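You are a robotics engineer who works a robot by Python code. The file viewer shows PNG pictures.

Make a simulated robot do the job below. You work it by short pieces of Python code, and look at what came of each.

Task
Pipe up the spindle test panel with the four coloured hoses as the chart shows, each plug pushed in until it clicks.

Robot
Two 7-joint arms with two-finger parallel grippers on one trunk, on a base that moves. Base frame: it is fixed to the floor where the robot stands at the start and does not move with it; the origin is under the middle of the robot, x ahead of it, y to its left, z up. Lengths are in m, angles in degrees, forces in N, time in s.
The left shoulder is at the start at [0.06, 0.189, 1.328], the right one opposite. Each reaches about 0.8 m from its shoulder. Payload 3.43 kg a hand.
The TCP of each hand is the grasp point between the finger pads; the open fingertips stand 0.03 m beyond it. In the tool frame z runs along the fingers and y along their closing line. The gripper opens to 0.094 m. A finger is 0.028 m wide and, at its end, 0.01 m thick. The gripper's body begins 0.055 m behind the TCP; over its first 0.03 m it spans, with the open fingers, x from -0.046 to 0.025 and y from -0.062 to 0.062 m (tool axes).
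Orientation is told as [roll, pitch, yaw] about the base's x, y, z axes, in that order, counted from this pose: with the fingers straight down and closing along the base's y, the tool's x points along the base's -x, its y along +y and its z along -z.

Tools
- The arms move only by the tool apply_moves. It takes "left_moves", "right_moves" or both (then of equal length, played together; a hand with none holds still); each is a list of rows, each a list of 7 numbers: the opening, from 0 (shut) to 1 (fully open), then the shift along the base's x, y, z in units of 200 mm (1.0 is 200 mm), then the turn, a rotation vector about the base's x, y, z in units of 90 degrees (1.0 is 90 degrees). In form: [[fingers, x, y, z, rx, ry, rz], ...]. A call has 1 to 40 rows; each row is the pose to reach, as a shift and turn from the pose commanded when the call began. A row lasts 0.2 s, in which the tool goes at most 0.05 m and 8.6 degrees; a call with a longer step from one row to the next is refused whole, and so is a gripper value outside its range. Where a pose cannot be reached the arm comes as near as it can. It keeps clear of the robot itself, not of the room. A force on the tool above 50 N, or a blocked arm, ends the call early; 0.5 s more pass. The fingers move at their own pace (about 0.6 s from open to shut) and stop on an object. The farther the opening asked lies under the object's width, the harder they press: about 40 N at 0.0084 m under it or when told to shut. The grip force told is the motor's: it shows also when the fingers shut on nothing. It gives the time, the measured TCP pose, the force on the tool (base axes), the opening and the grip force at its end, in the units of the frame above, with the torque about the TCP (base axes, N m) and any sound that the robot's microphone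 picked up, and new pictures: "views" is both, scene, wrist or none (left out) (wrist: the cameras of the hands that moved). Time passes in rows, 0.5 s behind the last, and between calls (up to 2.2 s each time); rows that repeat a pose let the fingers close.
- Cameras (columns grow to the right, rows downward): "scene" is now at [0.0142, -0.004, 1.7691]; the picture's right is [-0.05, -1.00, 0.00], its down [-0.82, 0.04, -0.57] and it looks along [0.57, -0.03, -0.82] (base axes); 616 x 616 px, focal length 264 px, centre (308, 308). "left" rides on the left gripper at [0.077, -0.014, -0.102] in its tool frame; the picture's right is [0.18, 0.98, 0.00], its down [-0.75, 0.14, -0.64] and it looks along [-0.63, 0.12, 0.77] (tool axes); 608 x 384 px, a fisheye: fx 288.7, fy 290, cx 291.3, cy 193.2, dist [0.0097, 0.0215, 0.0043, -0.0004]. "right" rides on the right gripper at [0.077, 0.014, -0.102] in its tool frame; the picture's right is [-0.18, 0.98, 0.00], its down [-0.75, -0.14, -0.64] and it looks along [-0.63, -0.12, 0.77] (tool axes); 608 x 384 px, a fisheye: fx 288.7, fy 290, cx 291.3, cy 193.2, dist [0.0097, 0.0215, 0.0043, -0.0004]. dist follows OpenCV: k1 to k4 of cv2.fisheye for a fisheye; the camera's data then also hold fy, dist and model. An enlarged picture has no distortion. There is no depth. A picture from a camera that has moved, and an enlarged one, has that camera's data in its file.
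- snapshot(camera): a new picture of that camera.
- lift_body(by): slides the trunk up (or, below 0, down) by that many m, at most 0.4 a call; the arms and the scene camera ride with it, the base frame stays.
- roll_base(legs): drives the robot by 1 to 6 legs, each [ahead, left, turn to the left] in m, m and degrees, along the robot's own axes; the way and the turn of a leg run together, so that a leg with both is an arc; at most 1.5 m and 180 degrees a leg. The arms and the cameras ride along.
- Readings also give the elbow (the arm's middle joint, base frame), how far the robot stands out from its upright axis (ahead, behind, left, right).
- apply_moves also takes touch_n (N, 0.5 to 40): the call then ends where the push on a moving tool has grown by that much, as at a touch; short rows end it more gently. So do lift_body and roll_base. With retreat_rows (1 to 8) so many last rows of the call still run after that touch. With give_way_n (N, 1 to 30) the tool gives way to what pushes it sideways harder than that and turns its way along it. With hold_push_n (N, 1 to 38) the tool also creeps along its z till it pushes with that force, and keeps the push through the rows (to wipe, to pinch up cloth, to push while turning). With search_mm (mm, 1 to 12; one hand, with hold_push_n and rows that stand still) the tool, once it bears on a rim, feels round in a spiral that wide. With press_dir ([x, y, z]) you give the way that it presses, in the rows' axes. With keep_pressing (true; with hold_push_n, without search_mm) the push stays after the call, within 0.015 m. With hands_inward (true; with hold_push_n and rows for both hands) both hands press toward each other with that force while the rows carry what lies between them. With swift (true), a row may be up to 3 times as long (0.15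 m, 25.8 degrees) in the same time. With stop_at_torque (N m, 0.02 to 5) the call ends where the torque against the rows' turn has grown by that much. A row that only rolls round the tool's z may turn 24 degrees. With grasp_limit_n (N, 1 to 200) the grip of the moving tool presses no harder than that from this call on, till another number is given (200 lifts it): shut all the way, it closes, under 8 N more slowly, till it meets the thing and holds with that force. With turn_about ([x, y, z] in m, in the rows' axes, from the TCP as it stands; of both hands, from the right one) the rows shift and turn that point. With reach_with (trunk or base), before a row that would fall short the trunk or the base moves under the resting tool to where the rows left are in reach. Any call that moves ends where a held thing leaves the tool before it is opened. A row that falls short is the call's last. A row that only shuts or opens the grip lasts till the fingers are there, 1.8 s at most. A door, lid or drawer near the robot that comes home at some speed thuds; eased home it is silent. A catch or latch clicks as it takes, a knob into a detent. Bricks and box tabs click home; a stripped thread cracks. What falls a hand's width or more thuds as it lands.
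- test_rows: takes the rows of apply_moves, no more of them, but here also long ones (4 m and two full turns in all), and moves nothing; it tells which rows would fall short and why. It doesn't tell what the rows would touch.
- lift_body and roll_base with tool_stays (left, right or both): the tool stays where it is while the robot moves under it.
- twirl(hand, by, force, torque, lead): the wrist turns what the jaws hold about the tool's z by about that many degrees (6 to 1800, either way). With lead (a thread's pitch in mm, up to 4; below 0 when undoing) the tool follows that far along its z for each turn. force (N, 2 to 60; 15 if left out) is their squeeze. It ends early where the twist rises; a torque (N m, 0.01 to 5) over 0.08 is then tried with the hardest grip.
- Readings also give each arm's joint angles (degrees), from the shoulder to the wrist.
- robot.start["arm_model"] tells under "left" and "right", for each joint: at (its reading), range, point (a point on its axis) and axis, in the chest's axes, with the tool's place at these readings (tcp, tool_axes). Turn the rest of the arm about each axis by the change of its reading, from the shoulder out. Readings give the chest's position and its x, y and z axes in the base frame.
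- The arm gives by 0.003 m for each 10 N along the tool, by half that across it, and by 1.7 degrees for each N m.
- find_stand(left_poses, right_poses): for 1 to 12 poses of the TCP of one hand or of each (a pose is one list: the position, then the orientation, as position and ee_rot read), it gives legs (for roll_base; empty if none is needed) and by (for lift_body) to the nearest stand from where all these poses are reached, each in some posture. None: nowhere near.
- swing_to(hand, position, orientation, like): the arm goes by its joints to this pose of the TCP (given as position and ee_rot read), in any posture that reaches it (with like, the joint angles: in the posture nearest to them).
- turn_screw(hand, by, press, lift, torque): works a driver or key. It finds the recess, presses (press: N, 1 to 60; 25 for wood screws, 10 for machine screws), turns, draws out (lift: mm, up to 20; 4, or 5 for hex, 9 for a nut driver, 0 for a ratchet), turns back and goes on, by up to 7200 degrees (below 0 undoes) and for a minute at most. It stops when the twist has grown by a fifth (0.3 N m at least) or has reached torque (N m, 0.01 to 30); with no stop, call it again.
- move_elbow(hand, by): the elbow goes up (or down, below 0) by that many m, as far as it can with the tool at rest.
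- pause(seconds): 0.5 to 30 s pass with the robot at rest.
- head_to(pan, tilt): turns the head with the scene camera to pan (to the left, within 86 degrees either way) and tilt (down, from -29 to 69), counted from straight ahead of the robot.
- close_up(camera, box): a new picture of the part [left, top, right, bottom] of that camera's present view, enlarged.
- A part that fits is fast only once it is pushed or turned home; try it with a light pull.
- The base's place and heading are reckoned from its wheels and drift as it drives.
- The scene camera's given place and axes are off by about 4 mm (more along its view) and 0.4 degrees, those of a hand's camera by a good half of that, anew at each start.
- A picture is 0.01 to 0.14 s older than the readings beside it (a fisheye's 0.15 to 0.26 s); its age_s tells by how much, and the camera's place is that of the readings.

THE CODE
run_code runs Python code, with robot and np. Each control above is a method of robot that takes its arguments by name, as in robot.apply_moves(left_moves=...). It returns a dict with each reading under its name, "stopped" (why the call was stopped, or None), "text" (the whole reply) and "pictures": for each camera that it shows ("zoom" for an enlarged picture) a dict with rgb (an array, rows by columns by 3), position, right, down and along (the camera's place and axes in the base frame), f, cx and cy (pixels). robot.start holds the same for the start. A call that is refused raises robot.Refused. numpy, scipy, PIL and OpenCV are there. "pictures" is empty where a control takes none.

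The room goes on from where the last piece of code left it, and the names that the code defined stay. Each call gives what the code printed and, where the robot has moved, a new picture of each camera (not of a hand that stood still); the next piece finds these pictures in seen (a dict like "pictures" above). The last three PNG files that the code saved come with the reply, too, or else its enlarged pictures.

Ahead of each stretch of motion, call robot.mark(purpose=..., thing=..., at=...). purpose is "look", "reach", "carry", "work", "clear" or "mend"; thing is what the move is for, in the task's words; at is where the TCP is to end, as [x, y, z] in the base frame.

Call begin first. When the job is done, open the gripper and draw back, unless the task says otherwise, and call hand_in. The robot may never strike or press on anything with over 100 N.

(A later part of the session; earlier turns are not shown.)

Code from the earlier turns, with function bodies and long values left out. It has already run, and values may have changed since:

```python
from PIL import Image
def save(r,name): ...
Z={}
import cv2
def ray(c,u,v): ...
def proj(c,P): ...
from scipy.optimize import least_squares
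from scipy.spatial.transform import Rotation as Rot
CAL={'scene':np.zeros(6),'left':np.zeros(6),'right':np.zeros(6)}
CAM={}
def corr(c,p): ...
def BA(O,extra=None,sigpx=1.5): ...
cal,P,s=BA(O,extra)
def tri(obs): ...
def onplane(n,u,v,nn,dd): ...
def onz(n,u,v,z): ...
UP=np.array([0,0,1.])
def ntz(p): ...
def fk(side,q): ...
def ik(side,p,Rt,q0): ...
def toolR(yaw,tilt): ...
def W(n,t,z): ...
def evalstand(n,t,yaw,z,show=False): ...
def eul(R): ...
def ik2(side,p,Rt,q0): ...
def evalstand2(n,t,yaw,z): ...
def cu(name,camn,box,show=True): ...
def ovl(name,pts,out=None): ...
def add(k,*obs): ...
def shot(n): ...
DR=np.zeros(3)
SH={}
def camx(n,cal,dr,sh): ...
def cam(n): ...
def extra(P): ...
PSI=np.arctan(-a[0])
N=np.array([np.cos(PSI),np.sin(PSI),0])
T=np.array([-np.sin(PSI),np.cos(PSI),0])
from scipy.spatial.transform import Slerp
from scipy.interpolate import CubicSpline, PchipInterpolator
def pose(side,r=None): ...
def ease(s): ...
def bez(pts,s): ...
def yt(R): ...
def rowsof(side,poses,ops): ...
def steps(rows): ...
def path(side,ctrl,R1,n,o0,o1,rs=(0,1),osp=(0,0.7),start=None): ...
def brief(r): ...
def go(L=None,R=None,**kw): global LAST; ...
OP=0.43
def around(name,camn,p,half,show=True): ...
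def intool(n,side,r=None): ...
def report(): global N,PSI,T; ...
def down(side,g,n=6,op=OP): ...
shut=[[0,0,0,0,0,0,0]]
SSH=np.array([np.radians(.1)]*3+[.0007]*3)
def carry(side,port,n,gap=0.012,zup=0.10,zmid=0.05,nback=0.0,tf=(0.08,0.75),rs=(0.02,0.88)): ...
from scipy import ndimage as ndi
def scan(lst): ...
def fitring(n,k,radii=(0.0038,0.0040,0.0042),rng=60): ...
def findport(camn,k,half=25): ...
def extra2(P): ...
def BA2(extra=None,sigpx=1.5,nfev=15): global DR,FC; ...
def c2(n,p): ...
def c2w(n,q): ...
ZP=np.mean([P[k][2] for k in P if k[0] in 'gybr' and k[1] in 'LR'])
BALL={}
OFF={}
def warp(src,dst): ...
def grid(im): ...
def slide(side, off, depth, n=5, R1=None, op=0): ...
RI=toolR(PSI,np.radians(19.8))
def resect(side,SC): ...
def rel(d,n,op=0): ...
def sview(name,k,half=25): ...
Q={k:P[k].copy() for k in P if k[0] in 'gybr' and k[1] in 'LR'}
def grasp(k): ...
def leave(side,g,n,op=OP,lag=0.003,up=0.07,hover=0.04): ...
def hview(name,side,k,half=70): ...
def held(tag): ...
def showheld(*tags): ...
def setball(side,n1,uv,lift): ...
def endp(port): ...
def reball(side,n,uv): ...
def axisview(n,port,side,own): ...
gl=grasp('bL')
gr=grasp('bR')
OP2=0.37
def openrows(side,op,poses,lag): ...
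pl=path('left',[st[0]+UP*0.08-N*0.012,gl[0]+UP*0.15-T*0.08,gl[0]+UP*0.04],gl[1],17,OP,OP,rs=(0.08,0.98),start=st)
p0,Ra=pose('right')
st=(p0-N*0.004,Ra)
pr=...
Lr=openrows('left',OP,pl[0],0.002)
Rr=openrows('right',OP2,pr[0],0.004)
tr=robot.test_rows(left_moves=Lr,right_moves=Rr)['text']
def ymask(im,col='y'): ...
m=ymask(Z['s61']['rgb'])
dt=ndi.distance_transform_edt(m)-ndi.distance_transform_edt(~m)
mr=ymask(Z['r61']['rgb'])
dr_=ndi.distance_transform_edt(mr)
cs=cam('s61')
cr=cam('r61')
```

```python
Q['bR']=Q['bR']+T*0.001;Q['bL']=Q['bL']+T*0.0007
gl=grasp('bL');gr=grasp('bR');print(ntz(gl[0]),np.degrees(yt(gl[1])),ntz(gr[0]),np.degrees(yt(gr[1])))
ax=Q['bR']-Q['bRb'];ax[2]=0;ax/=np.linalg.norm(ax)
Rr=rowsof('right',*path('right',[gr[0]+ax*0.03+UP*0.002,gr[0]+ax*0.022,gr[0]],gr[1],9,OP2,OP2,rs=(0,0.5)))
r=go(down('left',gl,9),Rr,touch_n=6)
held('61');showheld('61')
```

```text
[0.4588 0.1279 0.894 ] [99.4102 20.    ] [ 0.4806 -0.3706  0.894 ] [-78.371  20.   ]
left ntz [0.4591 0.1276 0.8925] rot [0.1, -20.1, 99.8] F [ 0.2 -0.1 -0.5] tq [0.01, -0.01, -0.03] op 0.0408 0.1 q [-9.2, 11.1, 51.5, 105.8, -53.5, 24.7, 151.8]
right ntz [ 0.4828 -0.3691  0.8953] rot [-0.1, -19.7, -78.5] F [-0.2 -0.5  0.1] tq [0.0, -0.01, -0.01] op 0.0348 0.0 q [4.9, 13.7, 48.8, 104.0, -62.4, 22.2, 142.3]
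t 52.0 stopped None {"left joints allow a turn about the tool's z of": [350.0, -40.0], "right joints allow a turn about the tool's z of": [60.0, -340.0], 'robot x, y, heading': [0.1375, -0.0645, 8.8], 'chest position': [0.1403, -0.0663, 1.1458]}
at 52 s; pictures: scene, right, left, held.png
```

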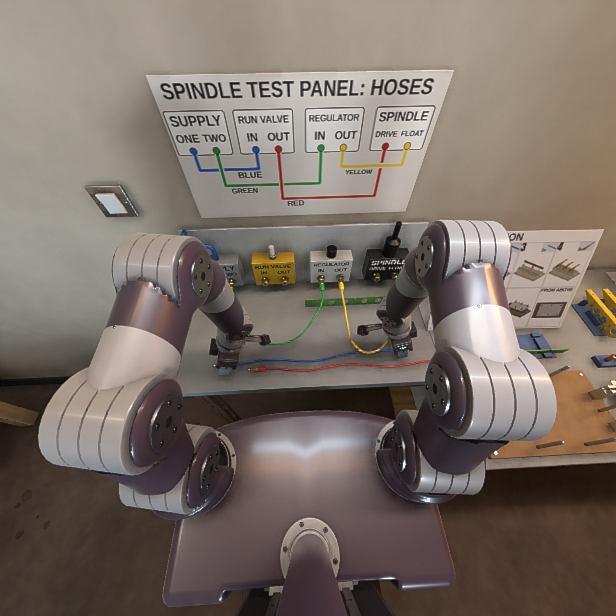

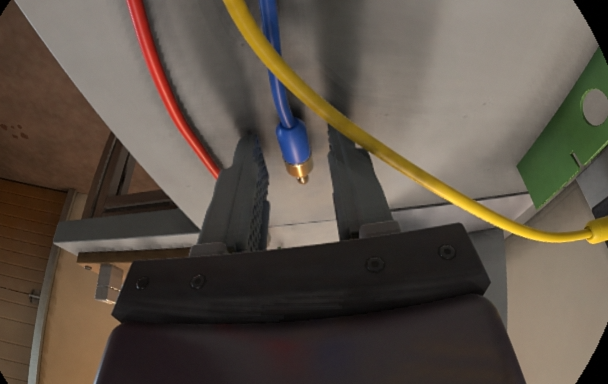

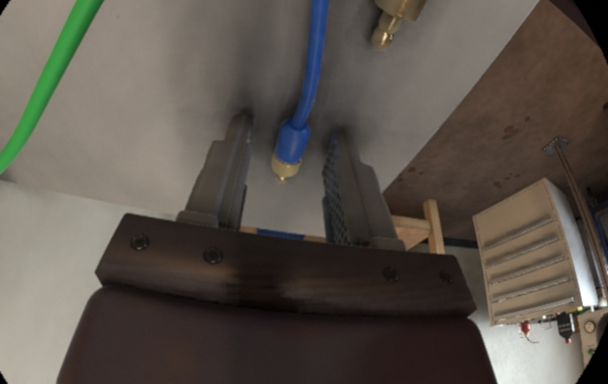

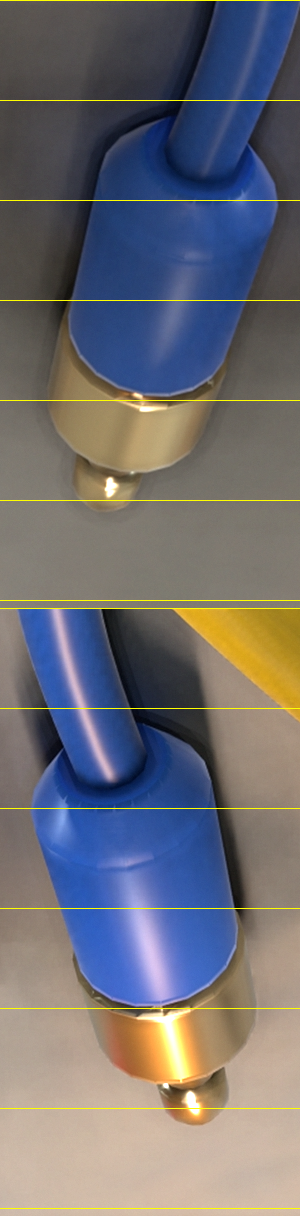

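```python
go(shut,shut);held('62');showheld('61','62')
cu('s62','scene',[330,290,430,390])
```

```text
left ntz [0.4591 0.1274 0.8927] rot [0.2, -20.1, 99.8] F [-0.   1.3  0.9] tq [0.05, 0.02, -0.05] op 0.0141 40.5 q [-9.3, 11.1, 51.4, 105.9, -53.3, 24.7, 151.7]
right ntz [ 0.4827 -0.3693  0.8949] rot [-0.2, -19.7, -78.4] F [-0.7 -0.6  0.2] tq [0.0, -0.02, 0.0] op 0.0141 39.5 q [5.0, 13.8, 48.8, 104.0, -62.4, 22.2, 142.2]
t 52.5 stopped None {"left joints allow a turn about the tool's z of": [350.0, -40.0], "right joints allow a turn about the tool's z of": [60.0, -340.0], 'robot x, y, heading': [0.1375, -0.0645, 8.8], 'chest position': [0.1404, -0.0663, 1.1458]}
at 53 s; pictures: scene, right, left, held.png, s62.png
```

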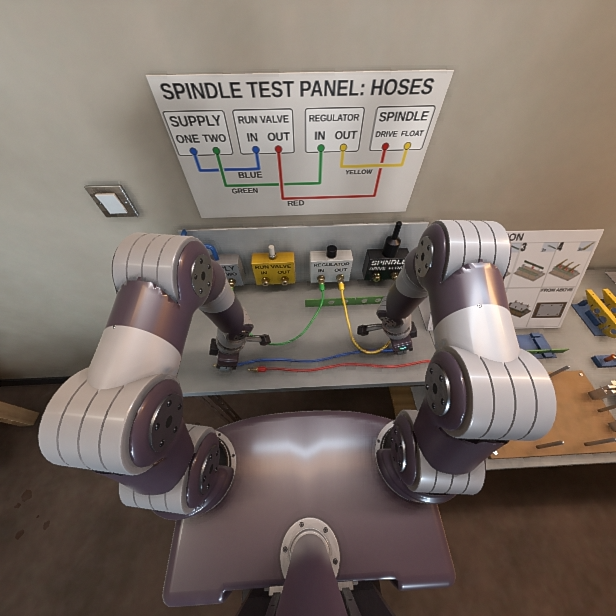

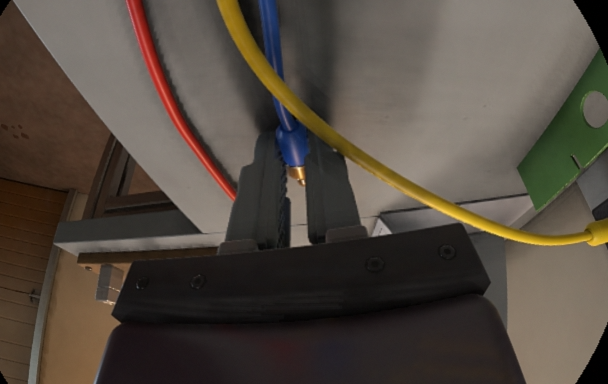

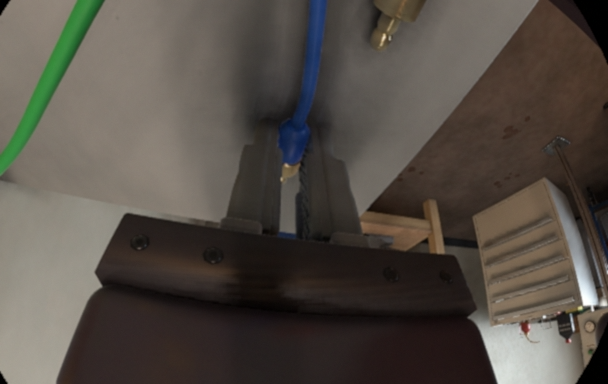

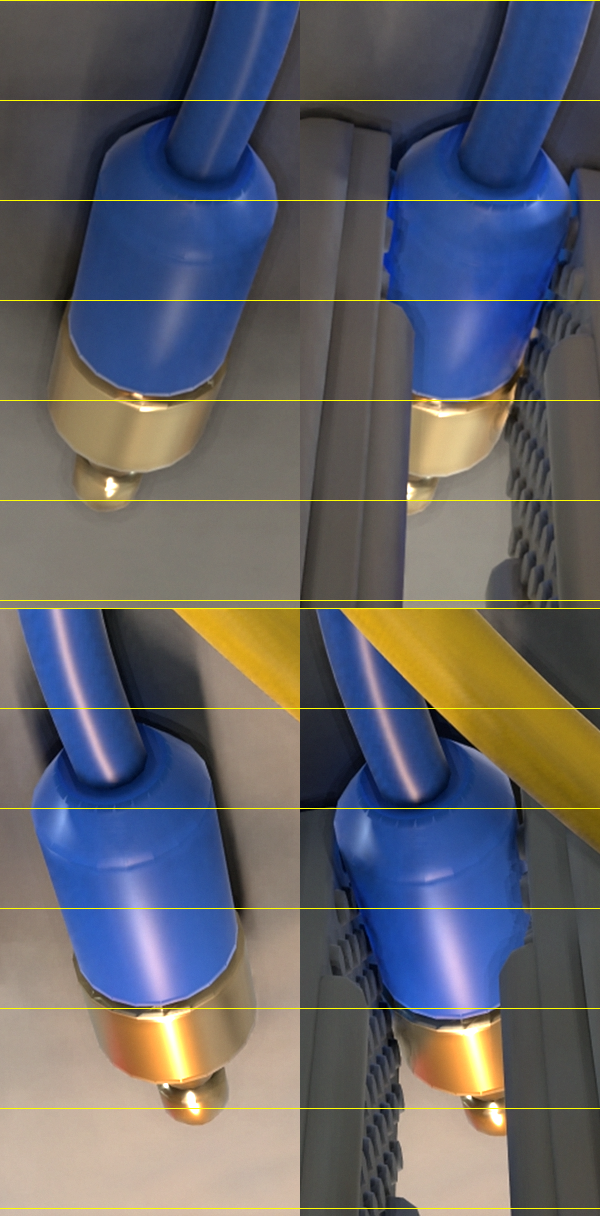

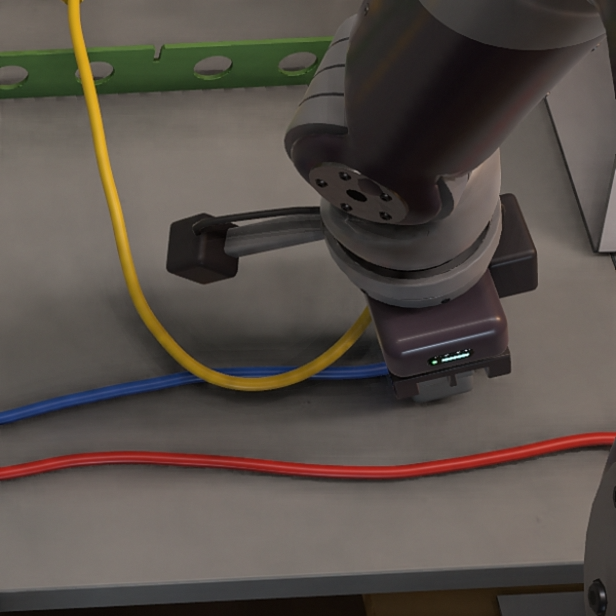

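```python
setball('left','l62',(254,479),0.0005-0.0017);setball('right','r62',(347,493),0.0012-0.0017)
def spath(side,wps,ts,R1,n,op=0,rs=(0.02,0.85),start=None):
    p0,Ra=start or pose(side);sl=Slerp([0,1],Rot.from_matrix([Ra,R1]))
    cs=CubicSpline([0]+list(ts),np.array([p0]+list(wps)),bc_type='natural');poses=[]
    for i in range(1,n+1):
        u=i/n;s=0.7*u+0.3*(3*u*u-2*u**3)
        poses.append((cs(s),sl(ease(np.clip((u-rs[0])/(rs[1]-rs[0]),0,1))).as_matrix()))
    return poses,[op]*n
def endp(port,z=0.9625): q=ntz(P[port]);return W(q[0]-0.0545,q[1],z)
ts=[0.14,0.29,0.49,0.70,0.88,1.0]
pr=spath('right',[W(0.445,-0.358,0.915),W(0.435,-0.32,0.975),W(0.47,-0.20,1.035),W(0.55,-0.05,1.025),W(0.612,0.016,0.975),endp('VIN',0.9635)],ts,RI,21,rs=(0,0.85))
pl=spath('left',[W(0.455,0.124,0.92),W(0.46,0.125,0.975),W(0.49,0.15,1.03),W(0.555,0.18,1.02),W(0.612,0.191,0.975),endp('ONE',0.962)],ts,RI,21,rs=(0.02,0.85))
for a,b in zip(pl[0][:8],pr[0][:8]): print(ntz(a[0]),ntz(b[0]),np.degrees(yt(b[1])[0]-PSI).round())
Lr=rowsof('left',*pl);Rr=rowsof('right',*pr)
print(steps(Lr),steps(Rr));tr=robot.test_rows(left_moves=Lr,right_moves=Rr)['text'];print(tr)
assert 'every row' in tr
robot.mark(purpose='carry',thing='blue hose to SUPPLY ONE and RUN VALVE IN',at=[float(v) for v in endp('ONE')])
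go(Lr,Rr)
held('63');showheld('62','63')
cu('s63','scene',[190,230,440,400])
SC=scan([('left',k) for k in ('VIN','VOUT')]+[('right',k) for k in ('ONE','VOUT','DRIVE')])
```

```text
left ball in cam [-0.0061 -0.0092  0.1775]
right ball in cam [ 0.0076 -0.0078  0.1773]
[0.4577 0.1265 0.8981] [ 0.4718 -0.3673  0.8977] -85.0
[0.4563 0.1255 0.9048] [ 0.4605 -0.3647  0.902 ] -81.0
[0.4553 0.1245 0.9138] [ 0.4498 -0.3608  0.9092] -77.0
[0.455  0.1236 0.9267] [ 0.4413 -0.3548  0.9217] -72.0
[0.4558 0.123  0.9437] [ 0.436  -0.3454  0.94  ] -67.0
[0.458  0.1237 0.9631] [ 0.4343 -0.3313  0.9617] -61.0
[0.4617 0.1264 0.9829] [ 0.4362 -0.3109  0.9838] -55.0
[0.4674 0.1317 1.001 ] [ 0.4418 -0.2836  1.0036] -49.0
(np.float64(0.0218), np.float64(6.7)) (np.float64(0.0461), np.float64(6.2))
every row is in reach
left ntz [0.642  0.1928 0.9625] rot [-0.4, -19.7, 8.7] F [0.6 0.6 0.2] tq [-0.05, -0.02, -0.01] op 0.0141 40.0 q [13.3, 37.4, 2.6, 109.1, 22.6, 12.7, -34.6]
right ntz [0.6425 0.0206 0.9639] rot [0.2, -19.8, 8.8] F [-0.8  0.1  0.3] tq [0.01, -0.03, -0.02] op 0.0139 40.0 q [-37.6, 47.9, 4.7, 81.8, -23.2, 31.5, 55.8]
t 57.8 stopped None {"left joints allow a turn about the tool's z of": [140.0, -200.0], "right joints allow a turn about the tool's z of": [110.0, -220.0], 'robot x, y, heading': [0.1375, -0.0645, 8.8], 'chest position': [0.1426, -0.0646, 1.1467]}
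left VIN lp42 [ 44.2936 326.48   303.1731   0.0042] off [ -2. -13.]
right ONE rp43 [ 51.8832 266.4741 330.7048   0.0042] off [-14.  16.]
right VOUT rp44 [ 45.4545 300.6239 316.0312   0.0042] off [-13.  18.]
at 58 s; pictures: scene, right, left, held.png, s63.png, scan.png
```

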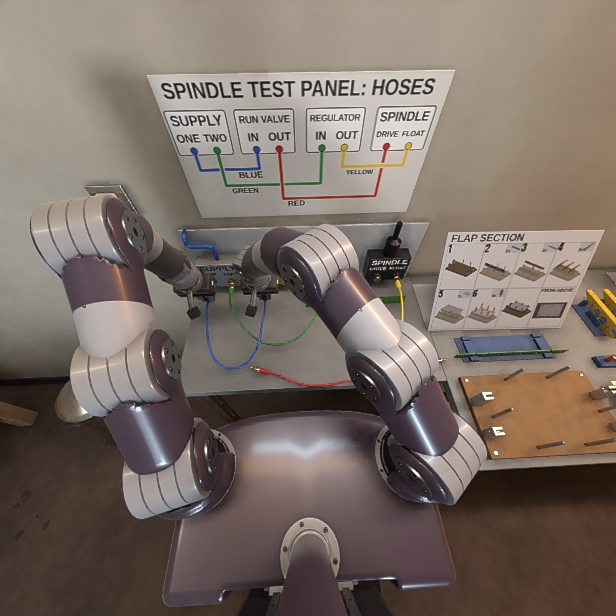

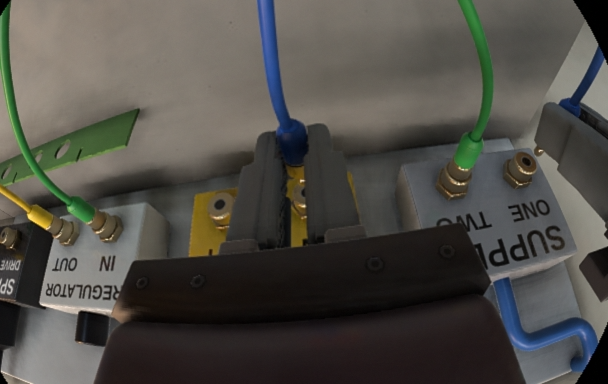

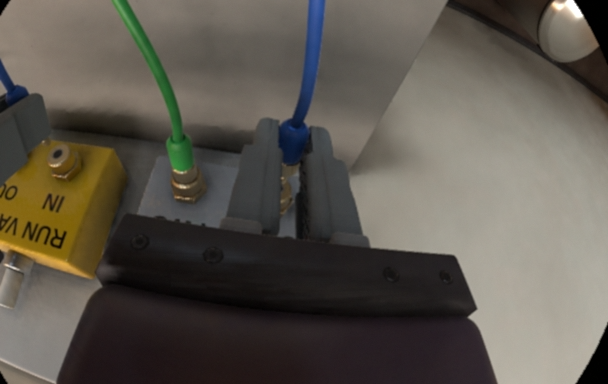

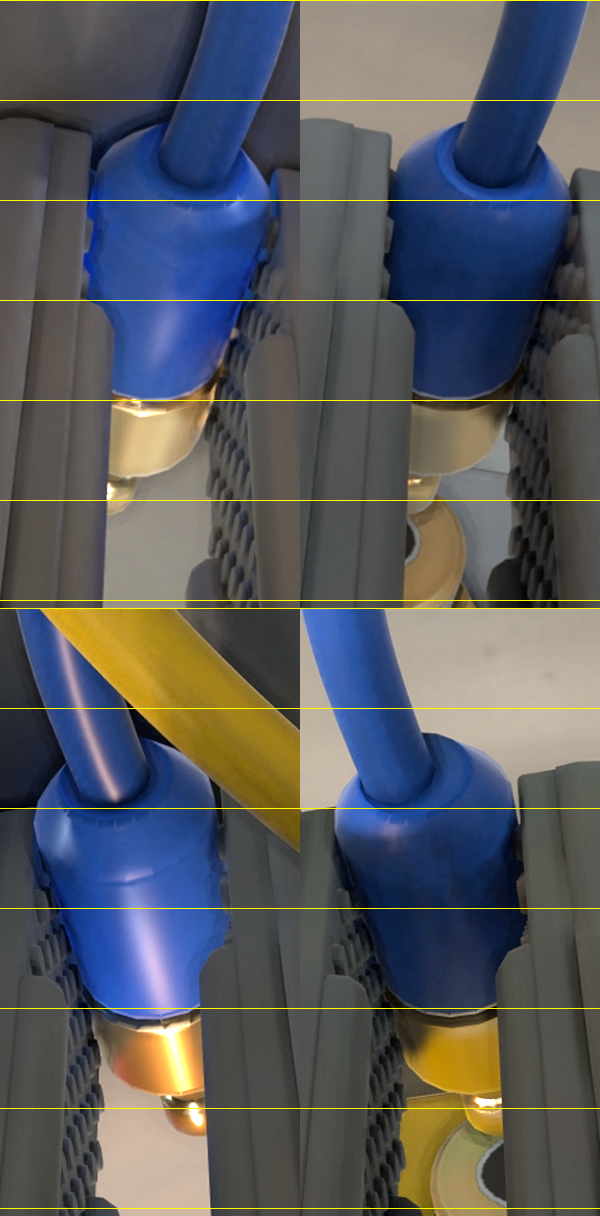

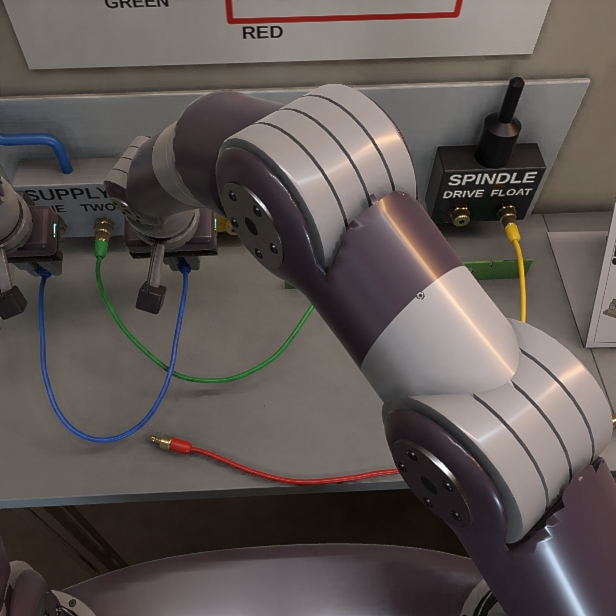

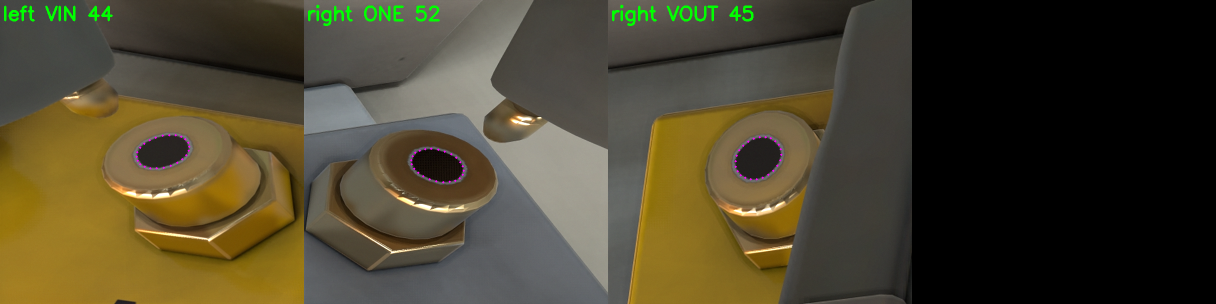

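```python
def ownport(side,port):
    f=findport(side[0:]  ,port);n=f[0];f=fitring(n,port,radii=(0.00415,),rng=45);return f
SC['left','ONE']=ownport('left','ONE');SC['right','VIN']=ownport('right','VIN')
for k in (('left','ONE'),('right','VIN')): print(k,SC[k][1],np.array(SC[k][1][1:3])-SC[k][3])
Image.fromarray(np.hstack([SC['left','ONE'][2],SC['right','VIN'][2]])).save('own.png')
def resect(side,SC,thr=15):
    obs=[(f[0],k,f[1][1],f[1][2],2.0 if f[1][0]>35 else 4.0) for (c,k),f in SC.items() if c==side and f[1][0]>thr]
    s0=shot(obs[0][0])
    def f(x):
        r=[x/SSH]
        for n,k,u,v,sg in obs:
            c=camx(n,CAL,DR,{s0:x});r.append((proj(c,P[k])-[u,v])/sg)
        return np.concatenate(r)
    s=least_squares(f,np.zeros(6),x_scale=0.001,loss='soft_l1');SH[s0]=s.x
    print(side,'resect',[o[1] for o in obs],np.degrees(s.x[:3]).round(2),(s.x[3:]*1000).round(1),'res',(s.fun[6:]).round(1))
resect('left',SC);resect('right',SC)
reball('left','l63',(255,479));reball('right','r63',(347,493))
for side,port,n in (('left','ONE','l63'),('right','VIN','r63')):
    w=c2w(n,BALL[side]);OFF[side]=ntz(P[port]-w);print(port,OFF[side])
Image.fromarray(np.hstack([axisview('rp43','ONE','left','l63'),axisview('lp42','VIN','right','r63')])).save('ax.png')
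```

```text
('left', 'ONE') (np.float64(12.050632352366632), np.float64(297.7984151322403), np.float64(290.80637972034356), 0.00415) [ -5. -16.]
('right', 'VIN') (np.float64(22.067209189778634), np.float64(289.70463718582675), np.float64(324.2375480166933), 0.00415) [-16.  19.]
left resect ['VIN'] [-0.04  0.01 -0.04] [0.  1.  0.1] res [0.  0.2]
right resect ['ONE', 'VOUT', 'VIN'] [ 0.05  0.04 -0.01] [ 1.  -1.4 -0.1] res [ 0.  -0.1 -0.1 -0.1  0.6 -0.1]
ONE [ 0.0143 -0.0005 -0.0009]
VIN [ 0.0164  0.0005 -0.0008]
at 58 s; pictures: own.png, ax.png
```

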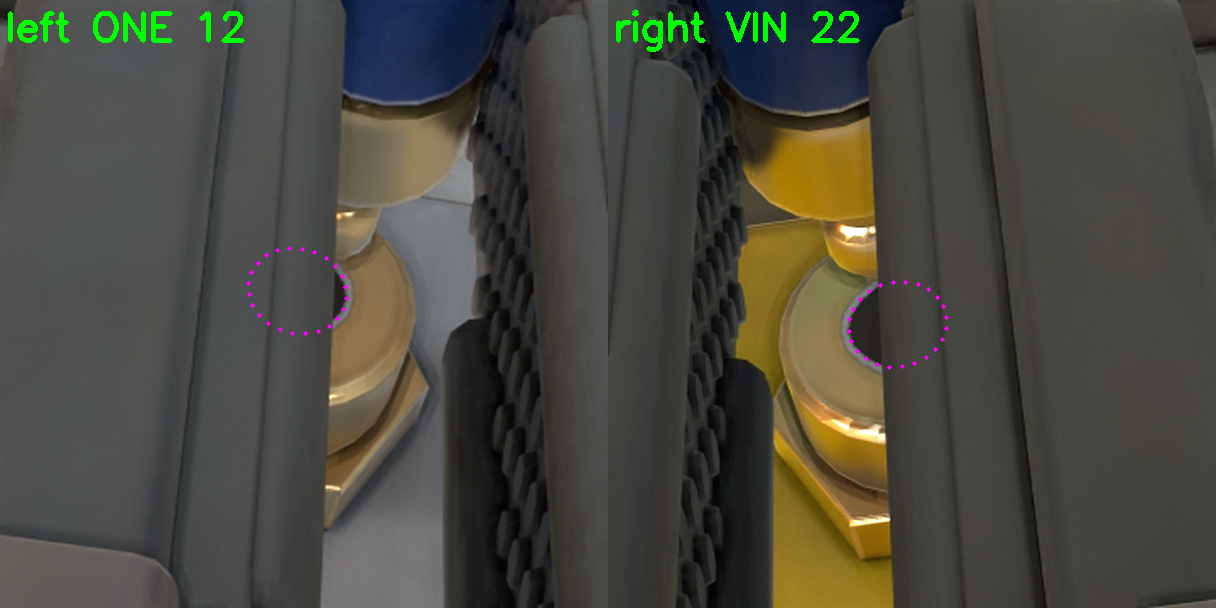

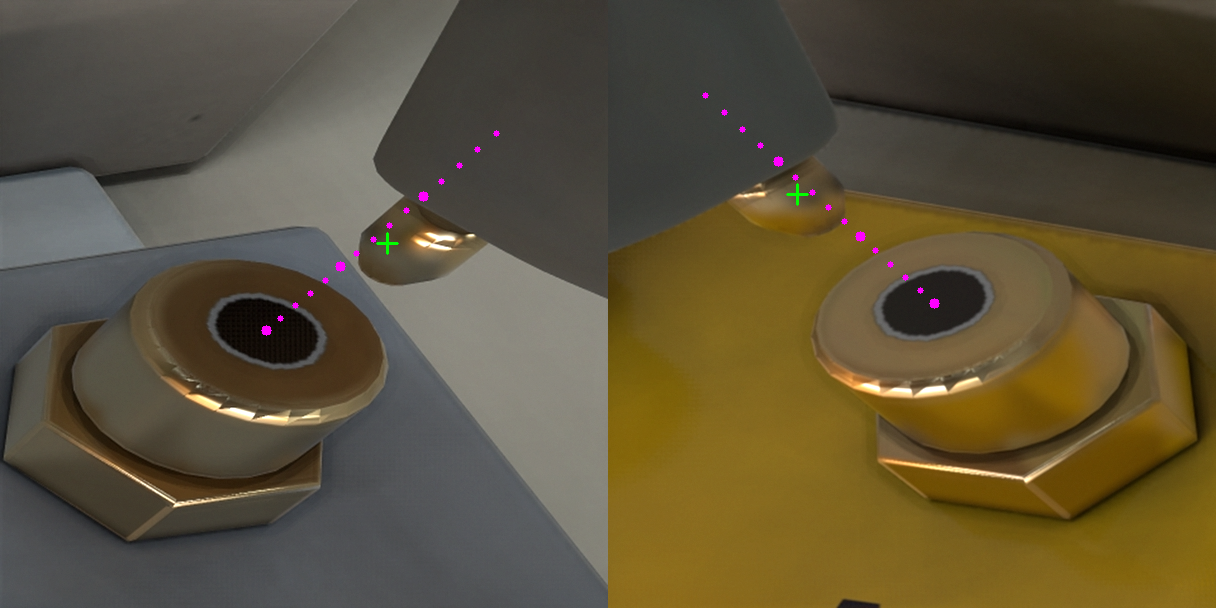

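```python
resect('left',SC,10)
def shiftball(side,port,n,dz):
    o=cam(n)['position'];w=c2w(n,BALL[side]);d=w-o;w=w+d*(dz/d[2]);BALL[side]=c2(n,w);OFF[side]=ntz(P[port]-w);print(port,OFF[side],BALL[side])
shiftball('left','ONE','l63',0.0015);shiftball('right','VIN','r63',0.0002)
robot.mark(purpose='work',thing='blue plugs into SUPPLY ONE and RUN VALVE IN',at=[float(v) for v in P['ONE']-N*0.024+UP*0.025])
n1={s:ntz(pose(s)[0]) for s in ('left','right')}
go(slide('left',OFF['left'],0.0025,R1=RI),slide('right',OFF['right'],0.003,R1=RI),touch_n=8)
held('64');showheld('63','64')
SC=scan([('left','VIN'),('right','ONE')])
```

```text
left resect ['VIN', 'ONE'] [-0.04  0.01 -0.02] [ 0.3  1.1 -0.1] res [-0.1  0.1  0.3  0.3]
ONE [ 0.0168 -0.0006 -0.0026] [-0.0059 -0.0091  0.1748]
VIN [ 0.0167  0.0004 -0.001 ] [ 0.0076 -0.0077  0.1769]
left ntz [0.6601 0.1924 0.9617] rot [0.0, -19.5, 8.6] F [-4.   0.4  0.2] tq [0.06, 0.09, 0.04] op 0.0141 39.7 q [12.3, 40.8, 0.8, 105.0, 16.1, 14.8, -27.2]
right ntz [0.66   0.0218 0.9607] rot [0.2, -19.7, 8.9] F [-2.6  1.7  1.2] tq [-0.01, 0.09, 0.04] op 0.0139 40.5 q [-36.2, 51.6, 3.1, 76.8, -20.7, 33.8, 51.7]
t 59.3 stopped None {"left joints allow a turn about the tool's z of": [140.0, -200.0], "right joints allow a turn about the tool's z of": [120.0, -220.0], 'robot x, y, heading': [0.1374, -0.0645, 8.8], 'chest position': [0.1408, -0.0648, 1.1455]}
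left VIN lp47 [ 20.4088 334.9495 313.77     0.004 ] off [-5. -9.]
right ONE rp48 [ 22.3663 266.5717 316.7      0.0042] off [-9. -6.]
at 59 s; pictures: scene, right, left, held.png, scan.png
```

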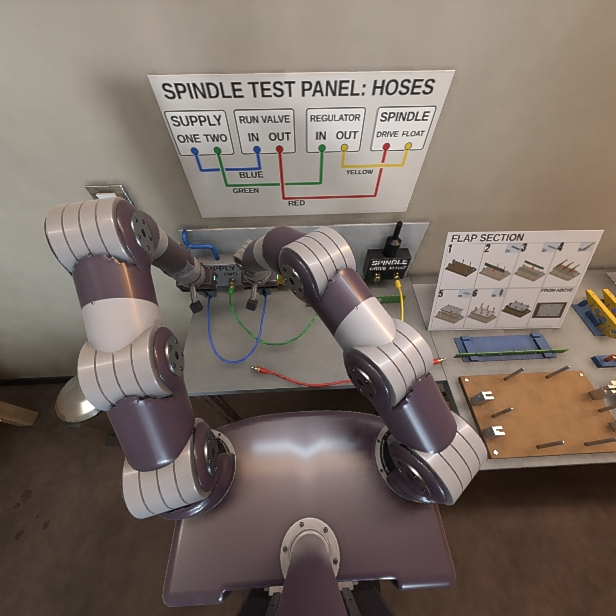

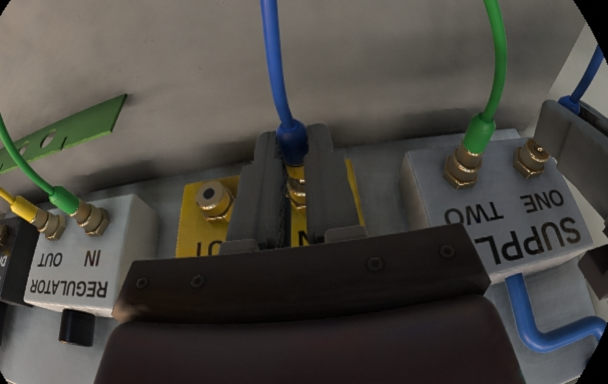

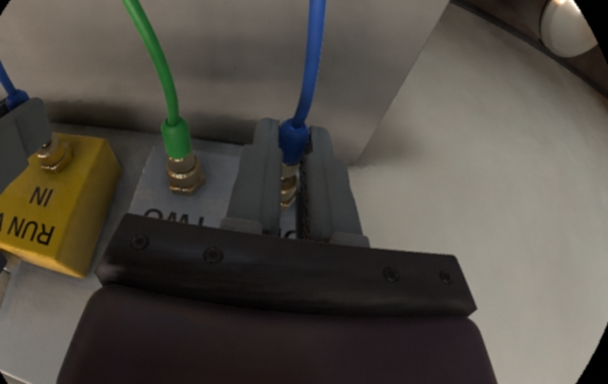

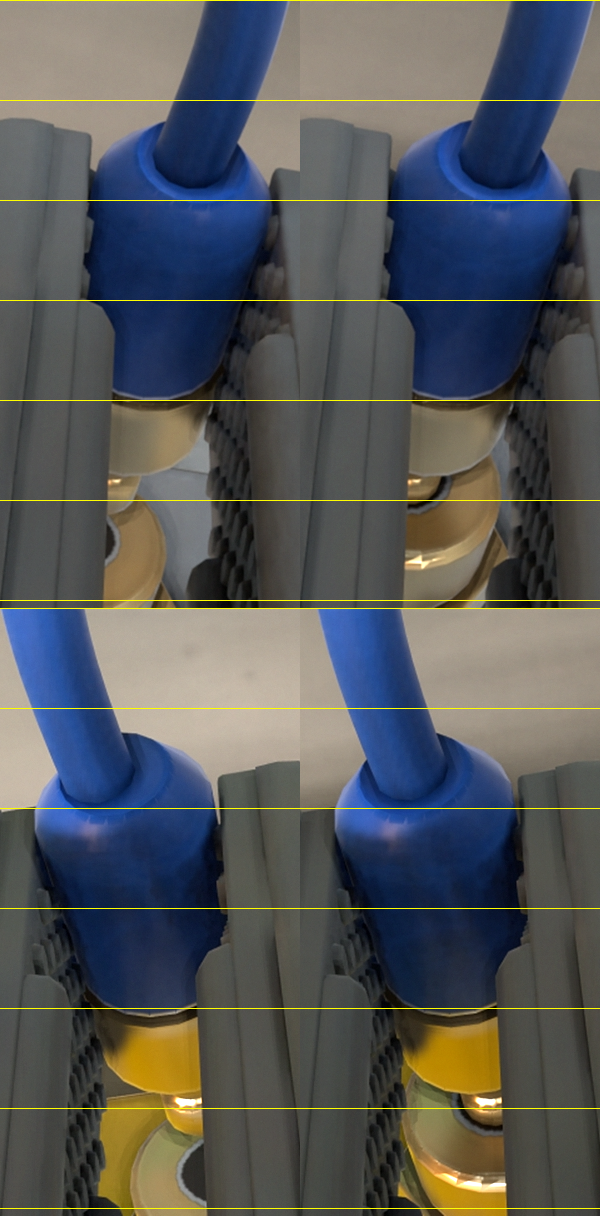

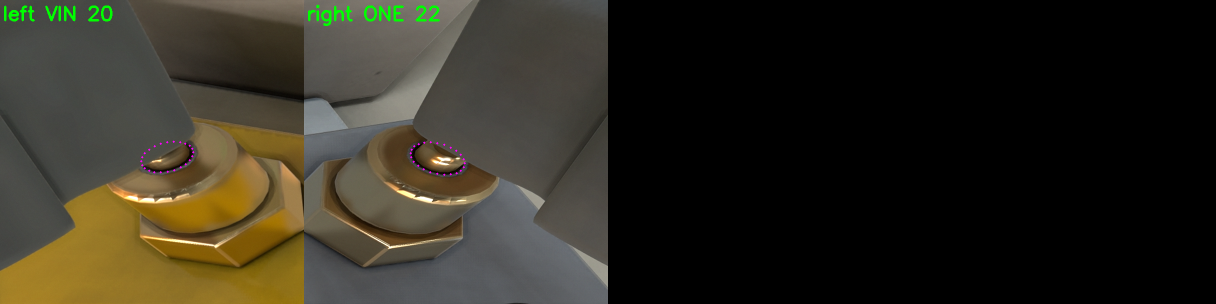

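```python
n0={s:ntz(pose(s)[0]) for s in ('left','right')}
def moved():
    for s in n0: print(s,'moved',ntz(pose(s)[0])-n0[s])
r=go(rel(N*0.0245,6),None,touch_n=34);moved()
if r.get('heard')=='snap':
    b=0.011 if not r['stopped'] else 0.001
    e=rel(-N*b,3)
    r=go(e+[e[-1]]*3,rel(N*0.024,6),touch_n=36);moved()
held('66');showheld('64','66')
```

```text
left ntz [0.6726 0.1924 0.9613] rot [0.0, -17.9, 8.8] F [-27.6   6.1   3. ] tq [0.18, 0.7, 0.27] op 0.0145 40.3 q [11.7, 44.2, -0.8, 100.0, 10.2, 19.5, -20.6]
right ntz [0.6589 0.0218 0.9624] rot [0.1, -20.1, 8.8] F [-1.3  0.9 -0.8] tq [0.05, 0.05, 0.01] op 0.0139 40.2 q [-36.1, 51.8, 3.1, 76.6, -20.7, 33.9, 51.7]
t 61.0 stopped None {"left joints allow a turn about the tool's z of": [150.0, -190.0], 'robot x, y, heading': [0.1373, -0.0646, 8.8], 'chest position': [0.1348, -0.0657, 1.1461], 'heard': 'snap'}
left moved [ 0.0124  0.     -0.0004]
right moved [-0.001  -0.      0.0017]
left ntz [0.6729 0.192  0.9609] rot [0.0, -19.9, 8.7] F [ 3.2  0.2 -3.8] tq [-0.06, 0.02, -0.06] op 0.0139 40.0 q [11.8, 43.2, 0.1, 101.5, 13.6, 16.3, -24.1]
right ntz [0.6729 0.023  0.9624] rot [-0.1, -18.7, 8.7] F [-30.4   3.4   3.5] tq [0.0, 0.63, 0.09] op 0.0139 39.5 q [-35.0, 55.1, 1.3, 71.7, -17.4, 37.8, 47.4]
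t 62.5 stopped None {"left joints allow a turn about the tool's z of": [150.0, -190.0], "right joints allow a turn about the tool's z of": [120.0, -220.0], 'robot x, y, heading': [0.1374, -0.0645, 8.8], 'chest position': [0.136, -0.0641, 1.1458], 'heard': 'snap'}
left moved [ 0.0128 -0.0004 -0.0008]
right moved [0.0129 0.0012 0.0017]
at 63 s; pictures: scene, right, left, held.png
```

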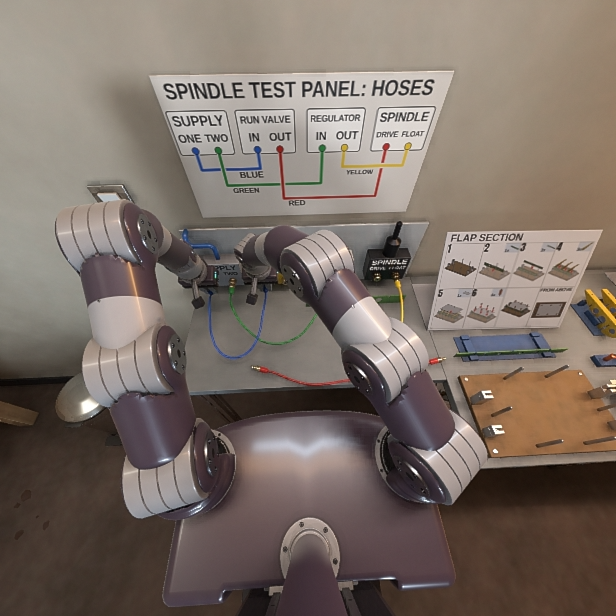

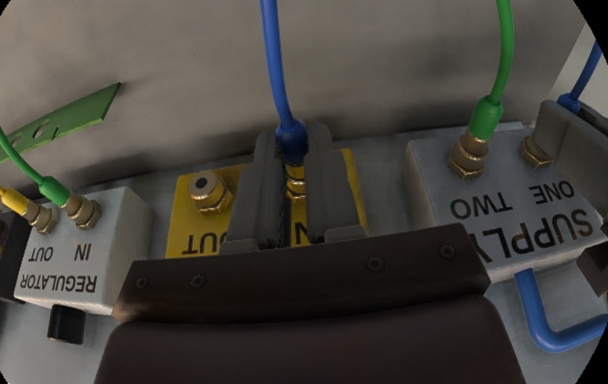

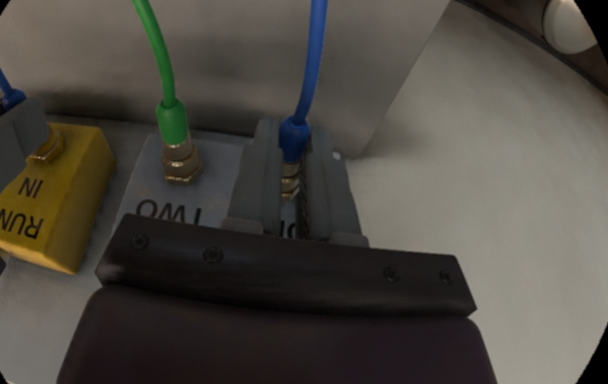

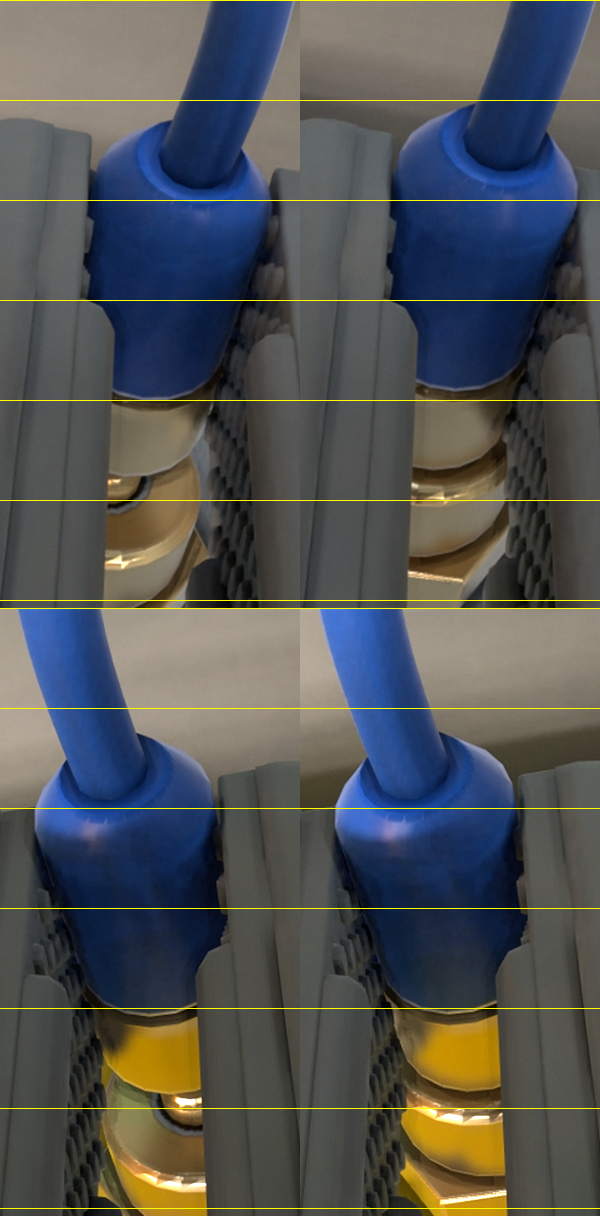

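```python
robot.mark(purpose='work',thing='light pull on the blue plugs',at=[float(v) for v in pose('left')[0]])
r=go(rel(-N*0.0075,3),rel(-N*0.0185,3));moved()
held('67');showheld('66','67')
Image.fromarray(np.hstack([sview('s68','rL',35),sview('s69','rR',35)])).save('sv.png')
cu('s70','scene',[200,300,400,420])
```

```text
left ntz [0.6724 0.1909 0.9603] rot [0.1, -20.0, 8.7] F [3.8 4.7 0.6] tq [0.12, -0.11, 0.14] op 0.0138 40.2 q [12.0, 41.4, 0.8, 103.6, 15.2, 14.8, -25.9]
right ntz [0.6727 0.0218 0.9623] rot [0.3, -20.4, 8.6] F [ 8.3  2.3 -1.8] tq [0.1, -0.18, 0.03] op 0.0139 39.9 q [-35.8, 52.2, 3.0, 75.5, -21.0, 33.9, 51.7]
t 63.4 stopped None {"left joints allow a turn about the tool's z of": [140.0, -200.0], "right joints allow a turn about the tool's z of": [120.0, -220.0], 'robot x, y, heading': [0.138, -0.0645, 8.7], 'chest position': [0.1441, -0.0638, 1.1457]}
left moved [ 0.0123 -0.0016 -0.0014]
right moved [ 0.0127 -0.      0.0016]
s68 {'rL': (224.1, 316.1), 'rLb': (386.0, 307.4)}
s69 {'rR': (387.9, 303.3), 'rRb': (228.4, 309.4)}
at 63 s; pictures: scene, held.png, sv.png, s70.png
```

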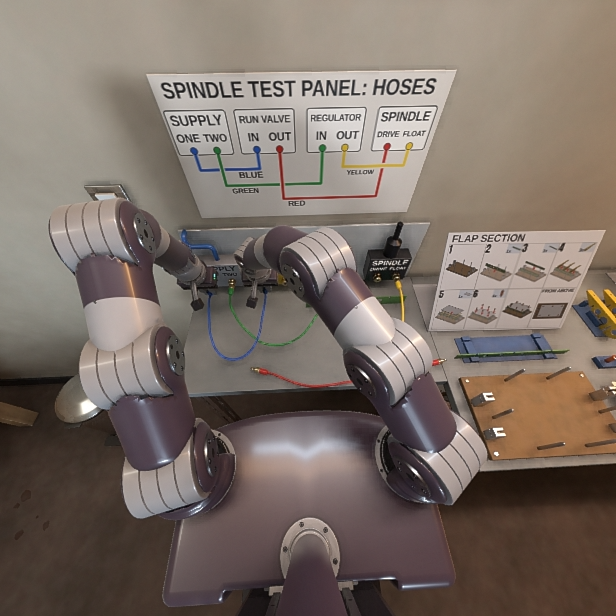

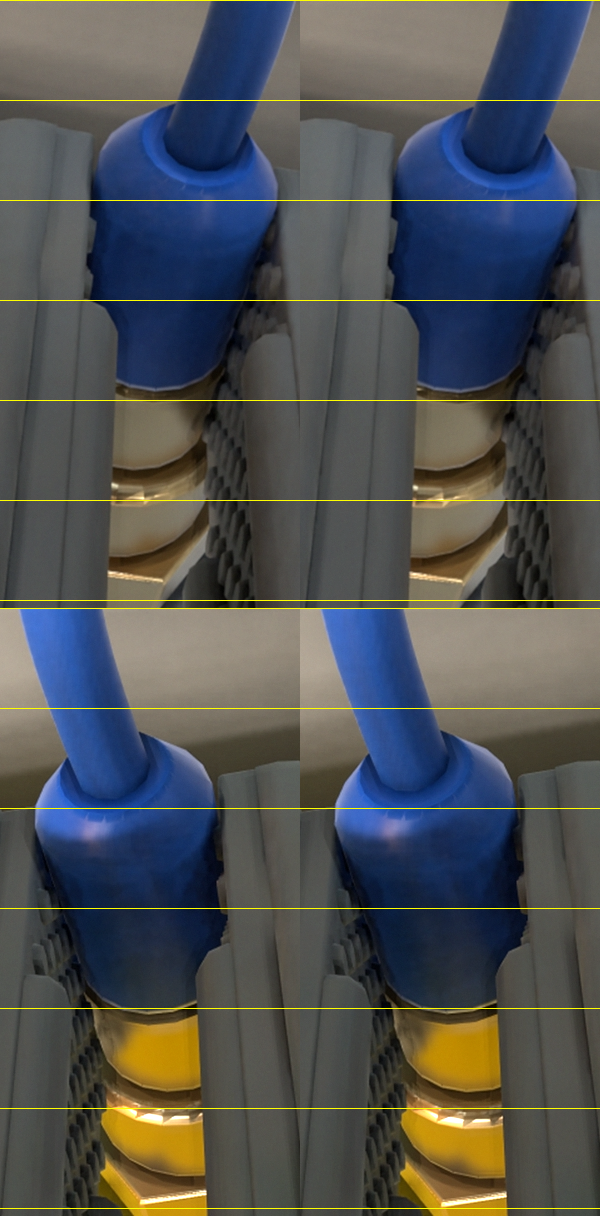

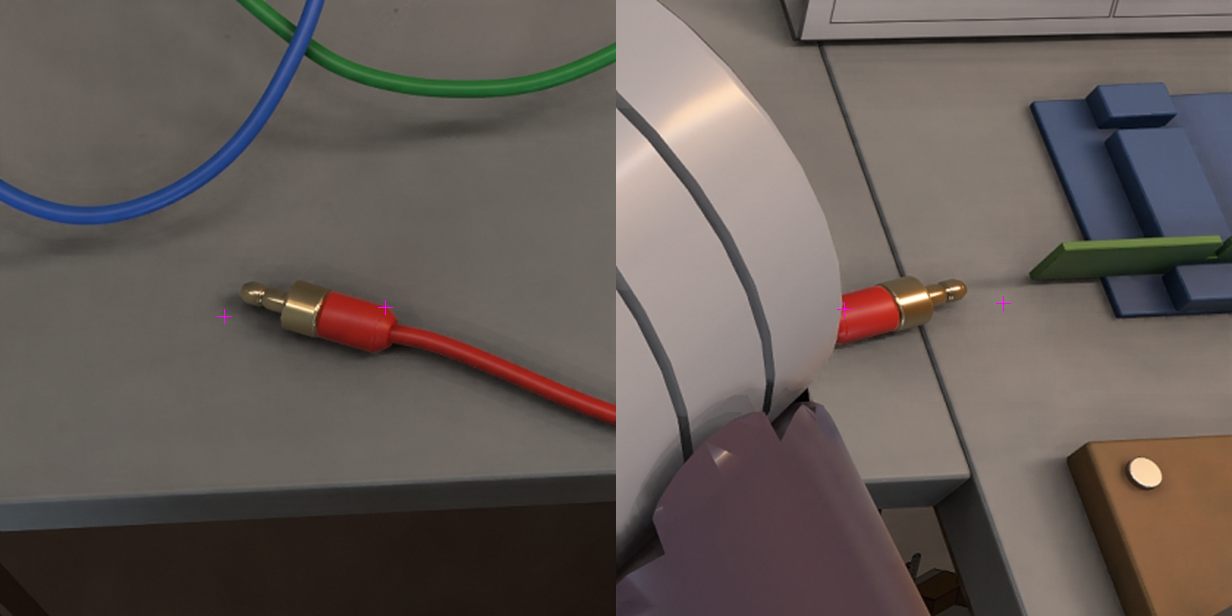

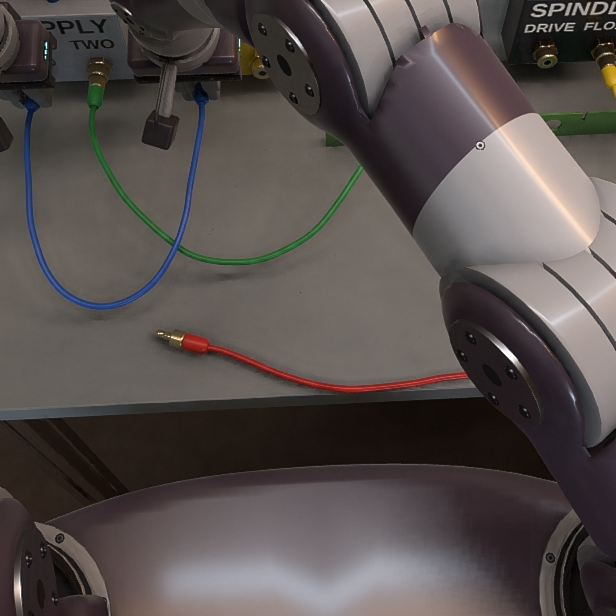

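```python
Q['rL']=onz('s68',241,291,ZP);Q['rLb']=onz('s68',393,333,ZP);Q['rR']=onz('s69',351,289,ZP);Q['rRb']=onz('s69',200,324,ZP)
print('rack strip end',ntz(onz('s69',1031-616,277,0.865)),'board corner',ntz(onz('s69',1068-616,458,0.86)))
gl=grasp('rL');gr=grasp('rR');print(ntz(gl[0]),np.degrees(yt(gl[1])),ntz(gr[0]),np.degrees(yt(gr[1])))
robot.mark(purpose='clear',thing='blue hose plugs',at=[float(v) for v in pose('right')[0]+UP*0.05])
p0,Ra=pose('left');st=(p0-N*0.004,Ra)
pl=path('left',[st[0]+UP*0.08-N*0.012,gl[0]+UP*0.15+T*0.02,gl[0]+UP*0.04],gl[1],18,OP,OP,rs=(0.15,1.0),start=st)
p0,Ra=pose('right');st=(p0-N*0.004,Ra)
pr=path('right',[st[0]+UP*0.085-N*0.015-T*0.01,gr[0]+UP*0.16+T*0.10,gr[0]+UP*0.04],gr[1],18,OP,OP,rs=(0.1,1.0),start=st)
Lr=openrows('left',OP,pl[0],0.004);Rr=openrows('right',OP,pr[0],0.004)
print(steps(Lr),steps(Rr));tr=robot.test_rows(left_moves=Lr,right_moves=Rr)['text'];print(tr)
assert 'every row' in tr and steps(Rr)[0]<0.05
go(Lr[:1],Rr[:1])
robot.mark(purpose='reach',thing='red hose, both plugs',at=[float(v) for v in gl[0]])
go(Lr[1:],Rr[1:])
Image.fromarray(np.hstack([hview('l70','left','rL'),hview('r70','right','rR')])).save('hv.png')
cu('s71','scene',[190,230,460,410])
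```

```text
rack strip end [ 0.4476 -0.5281  0.865 ] board corner [ 0.388  -0.5203  0.86  ]
[0.4333 0.0241 0.894 ] [80.1539 20.    ] [ 0.4359 -0.4623  0.894 ] [-71.1607  20.    ]
(np.float64(0.0294), np.float64(5.9)) (np.float64(0.0517), np.float64(6.3))
every row is in reach
Traceback (most recent call last):
  File "code57", line 12, in <module>
    assert 'every row' in tr and steps(Rr)[0]<0.05
           ^^^^^^^^^^^^^^^^^^^^^^^^^^^^^^^^^^^^^^^
AssertionError
at 63 s; pictures: scene
```

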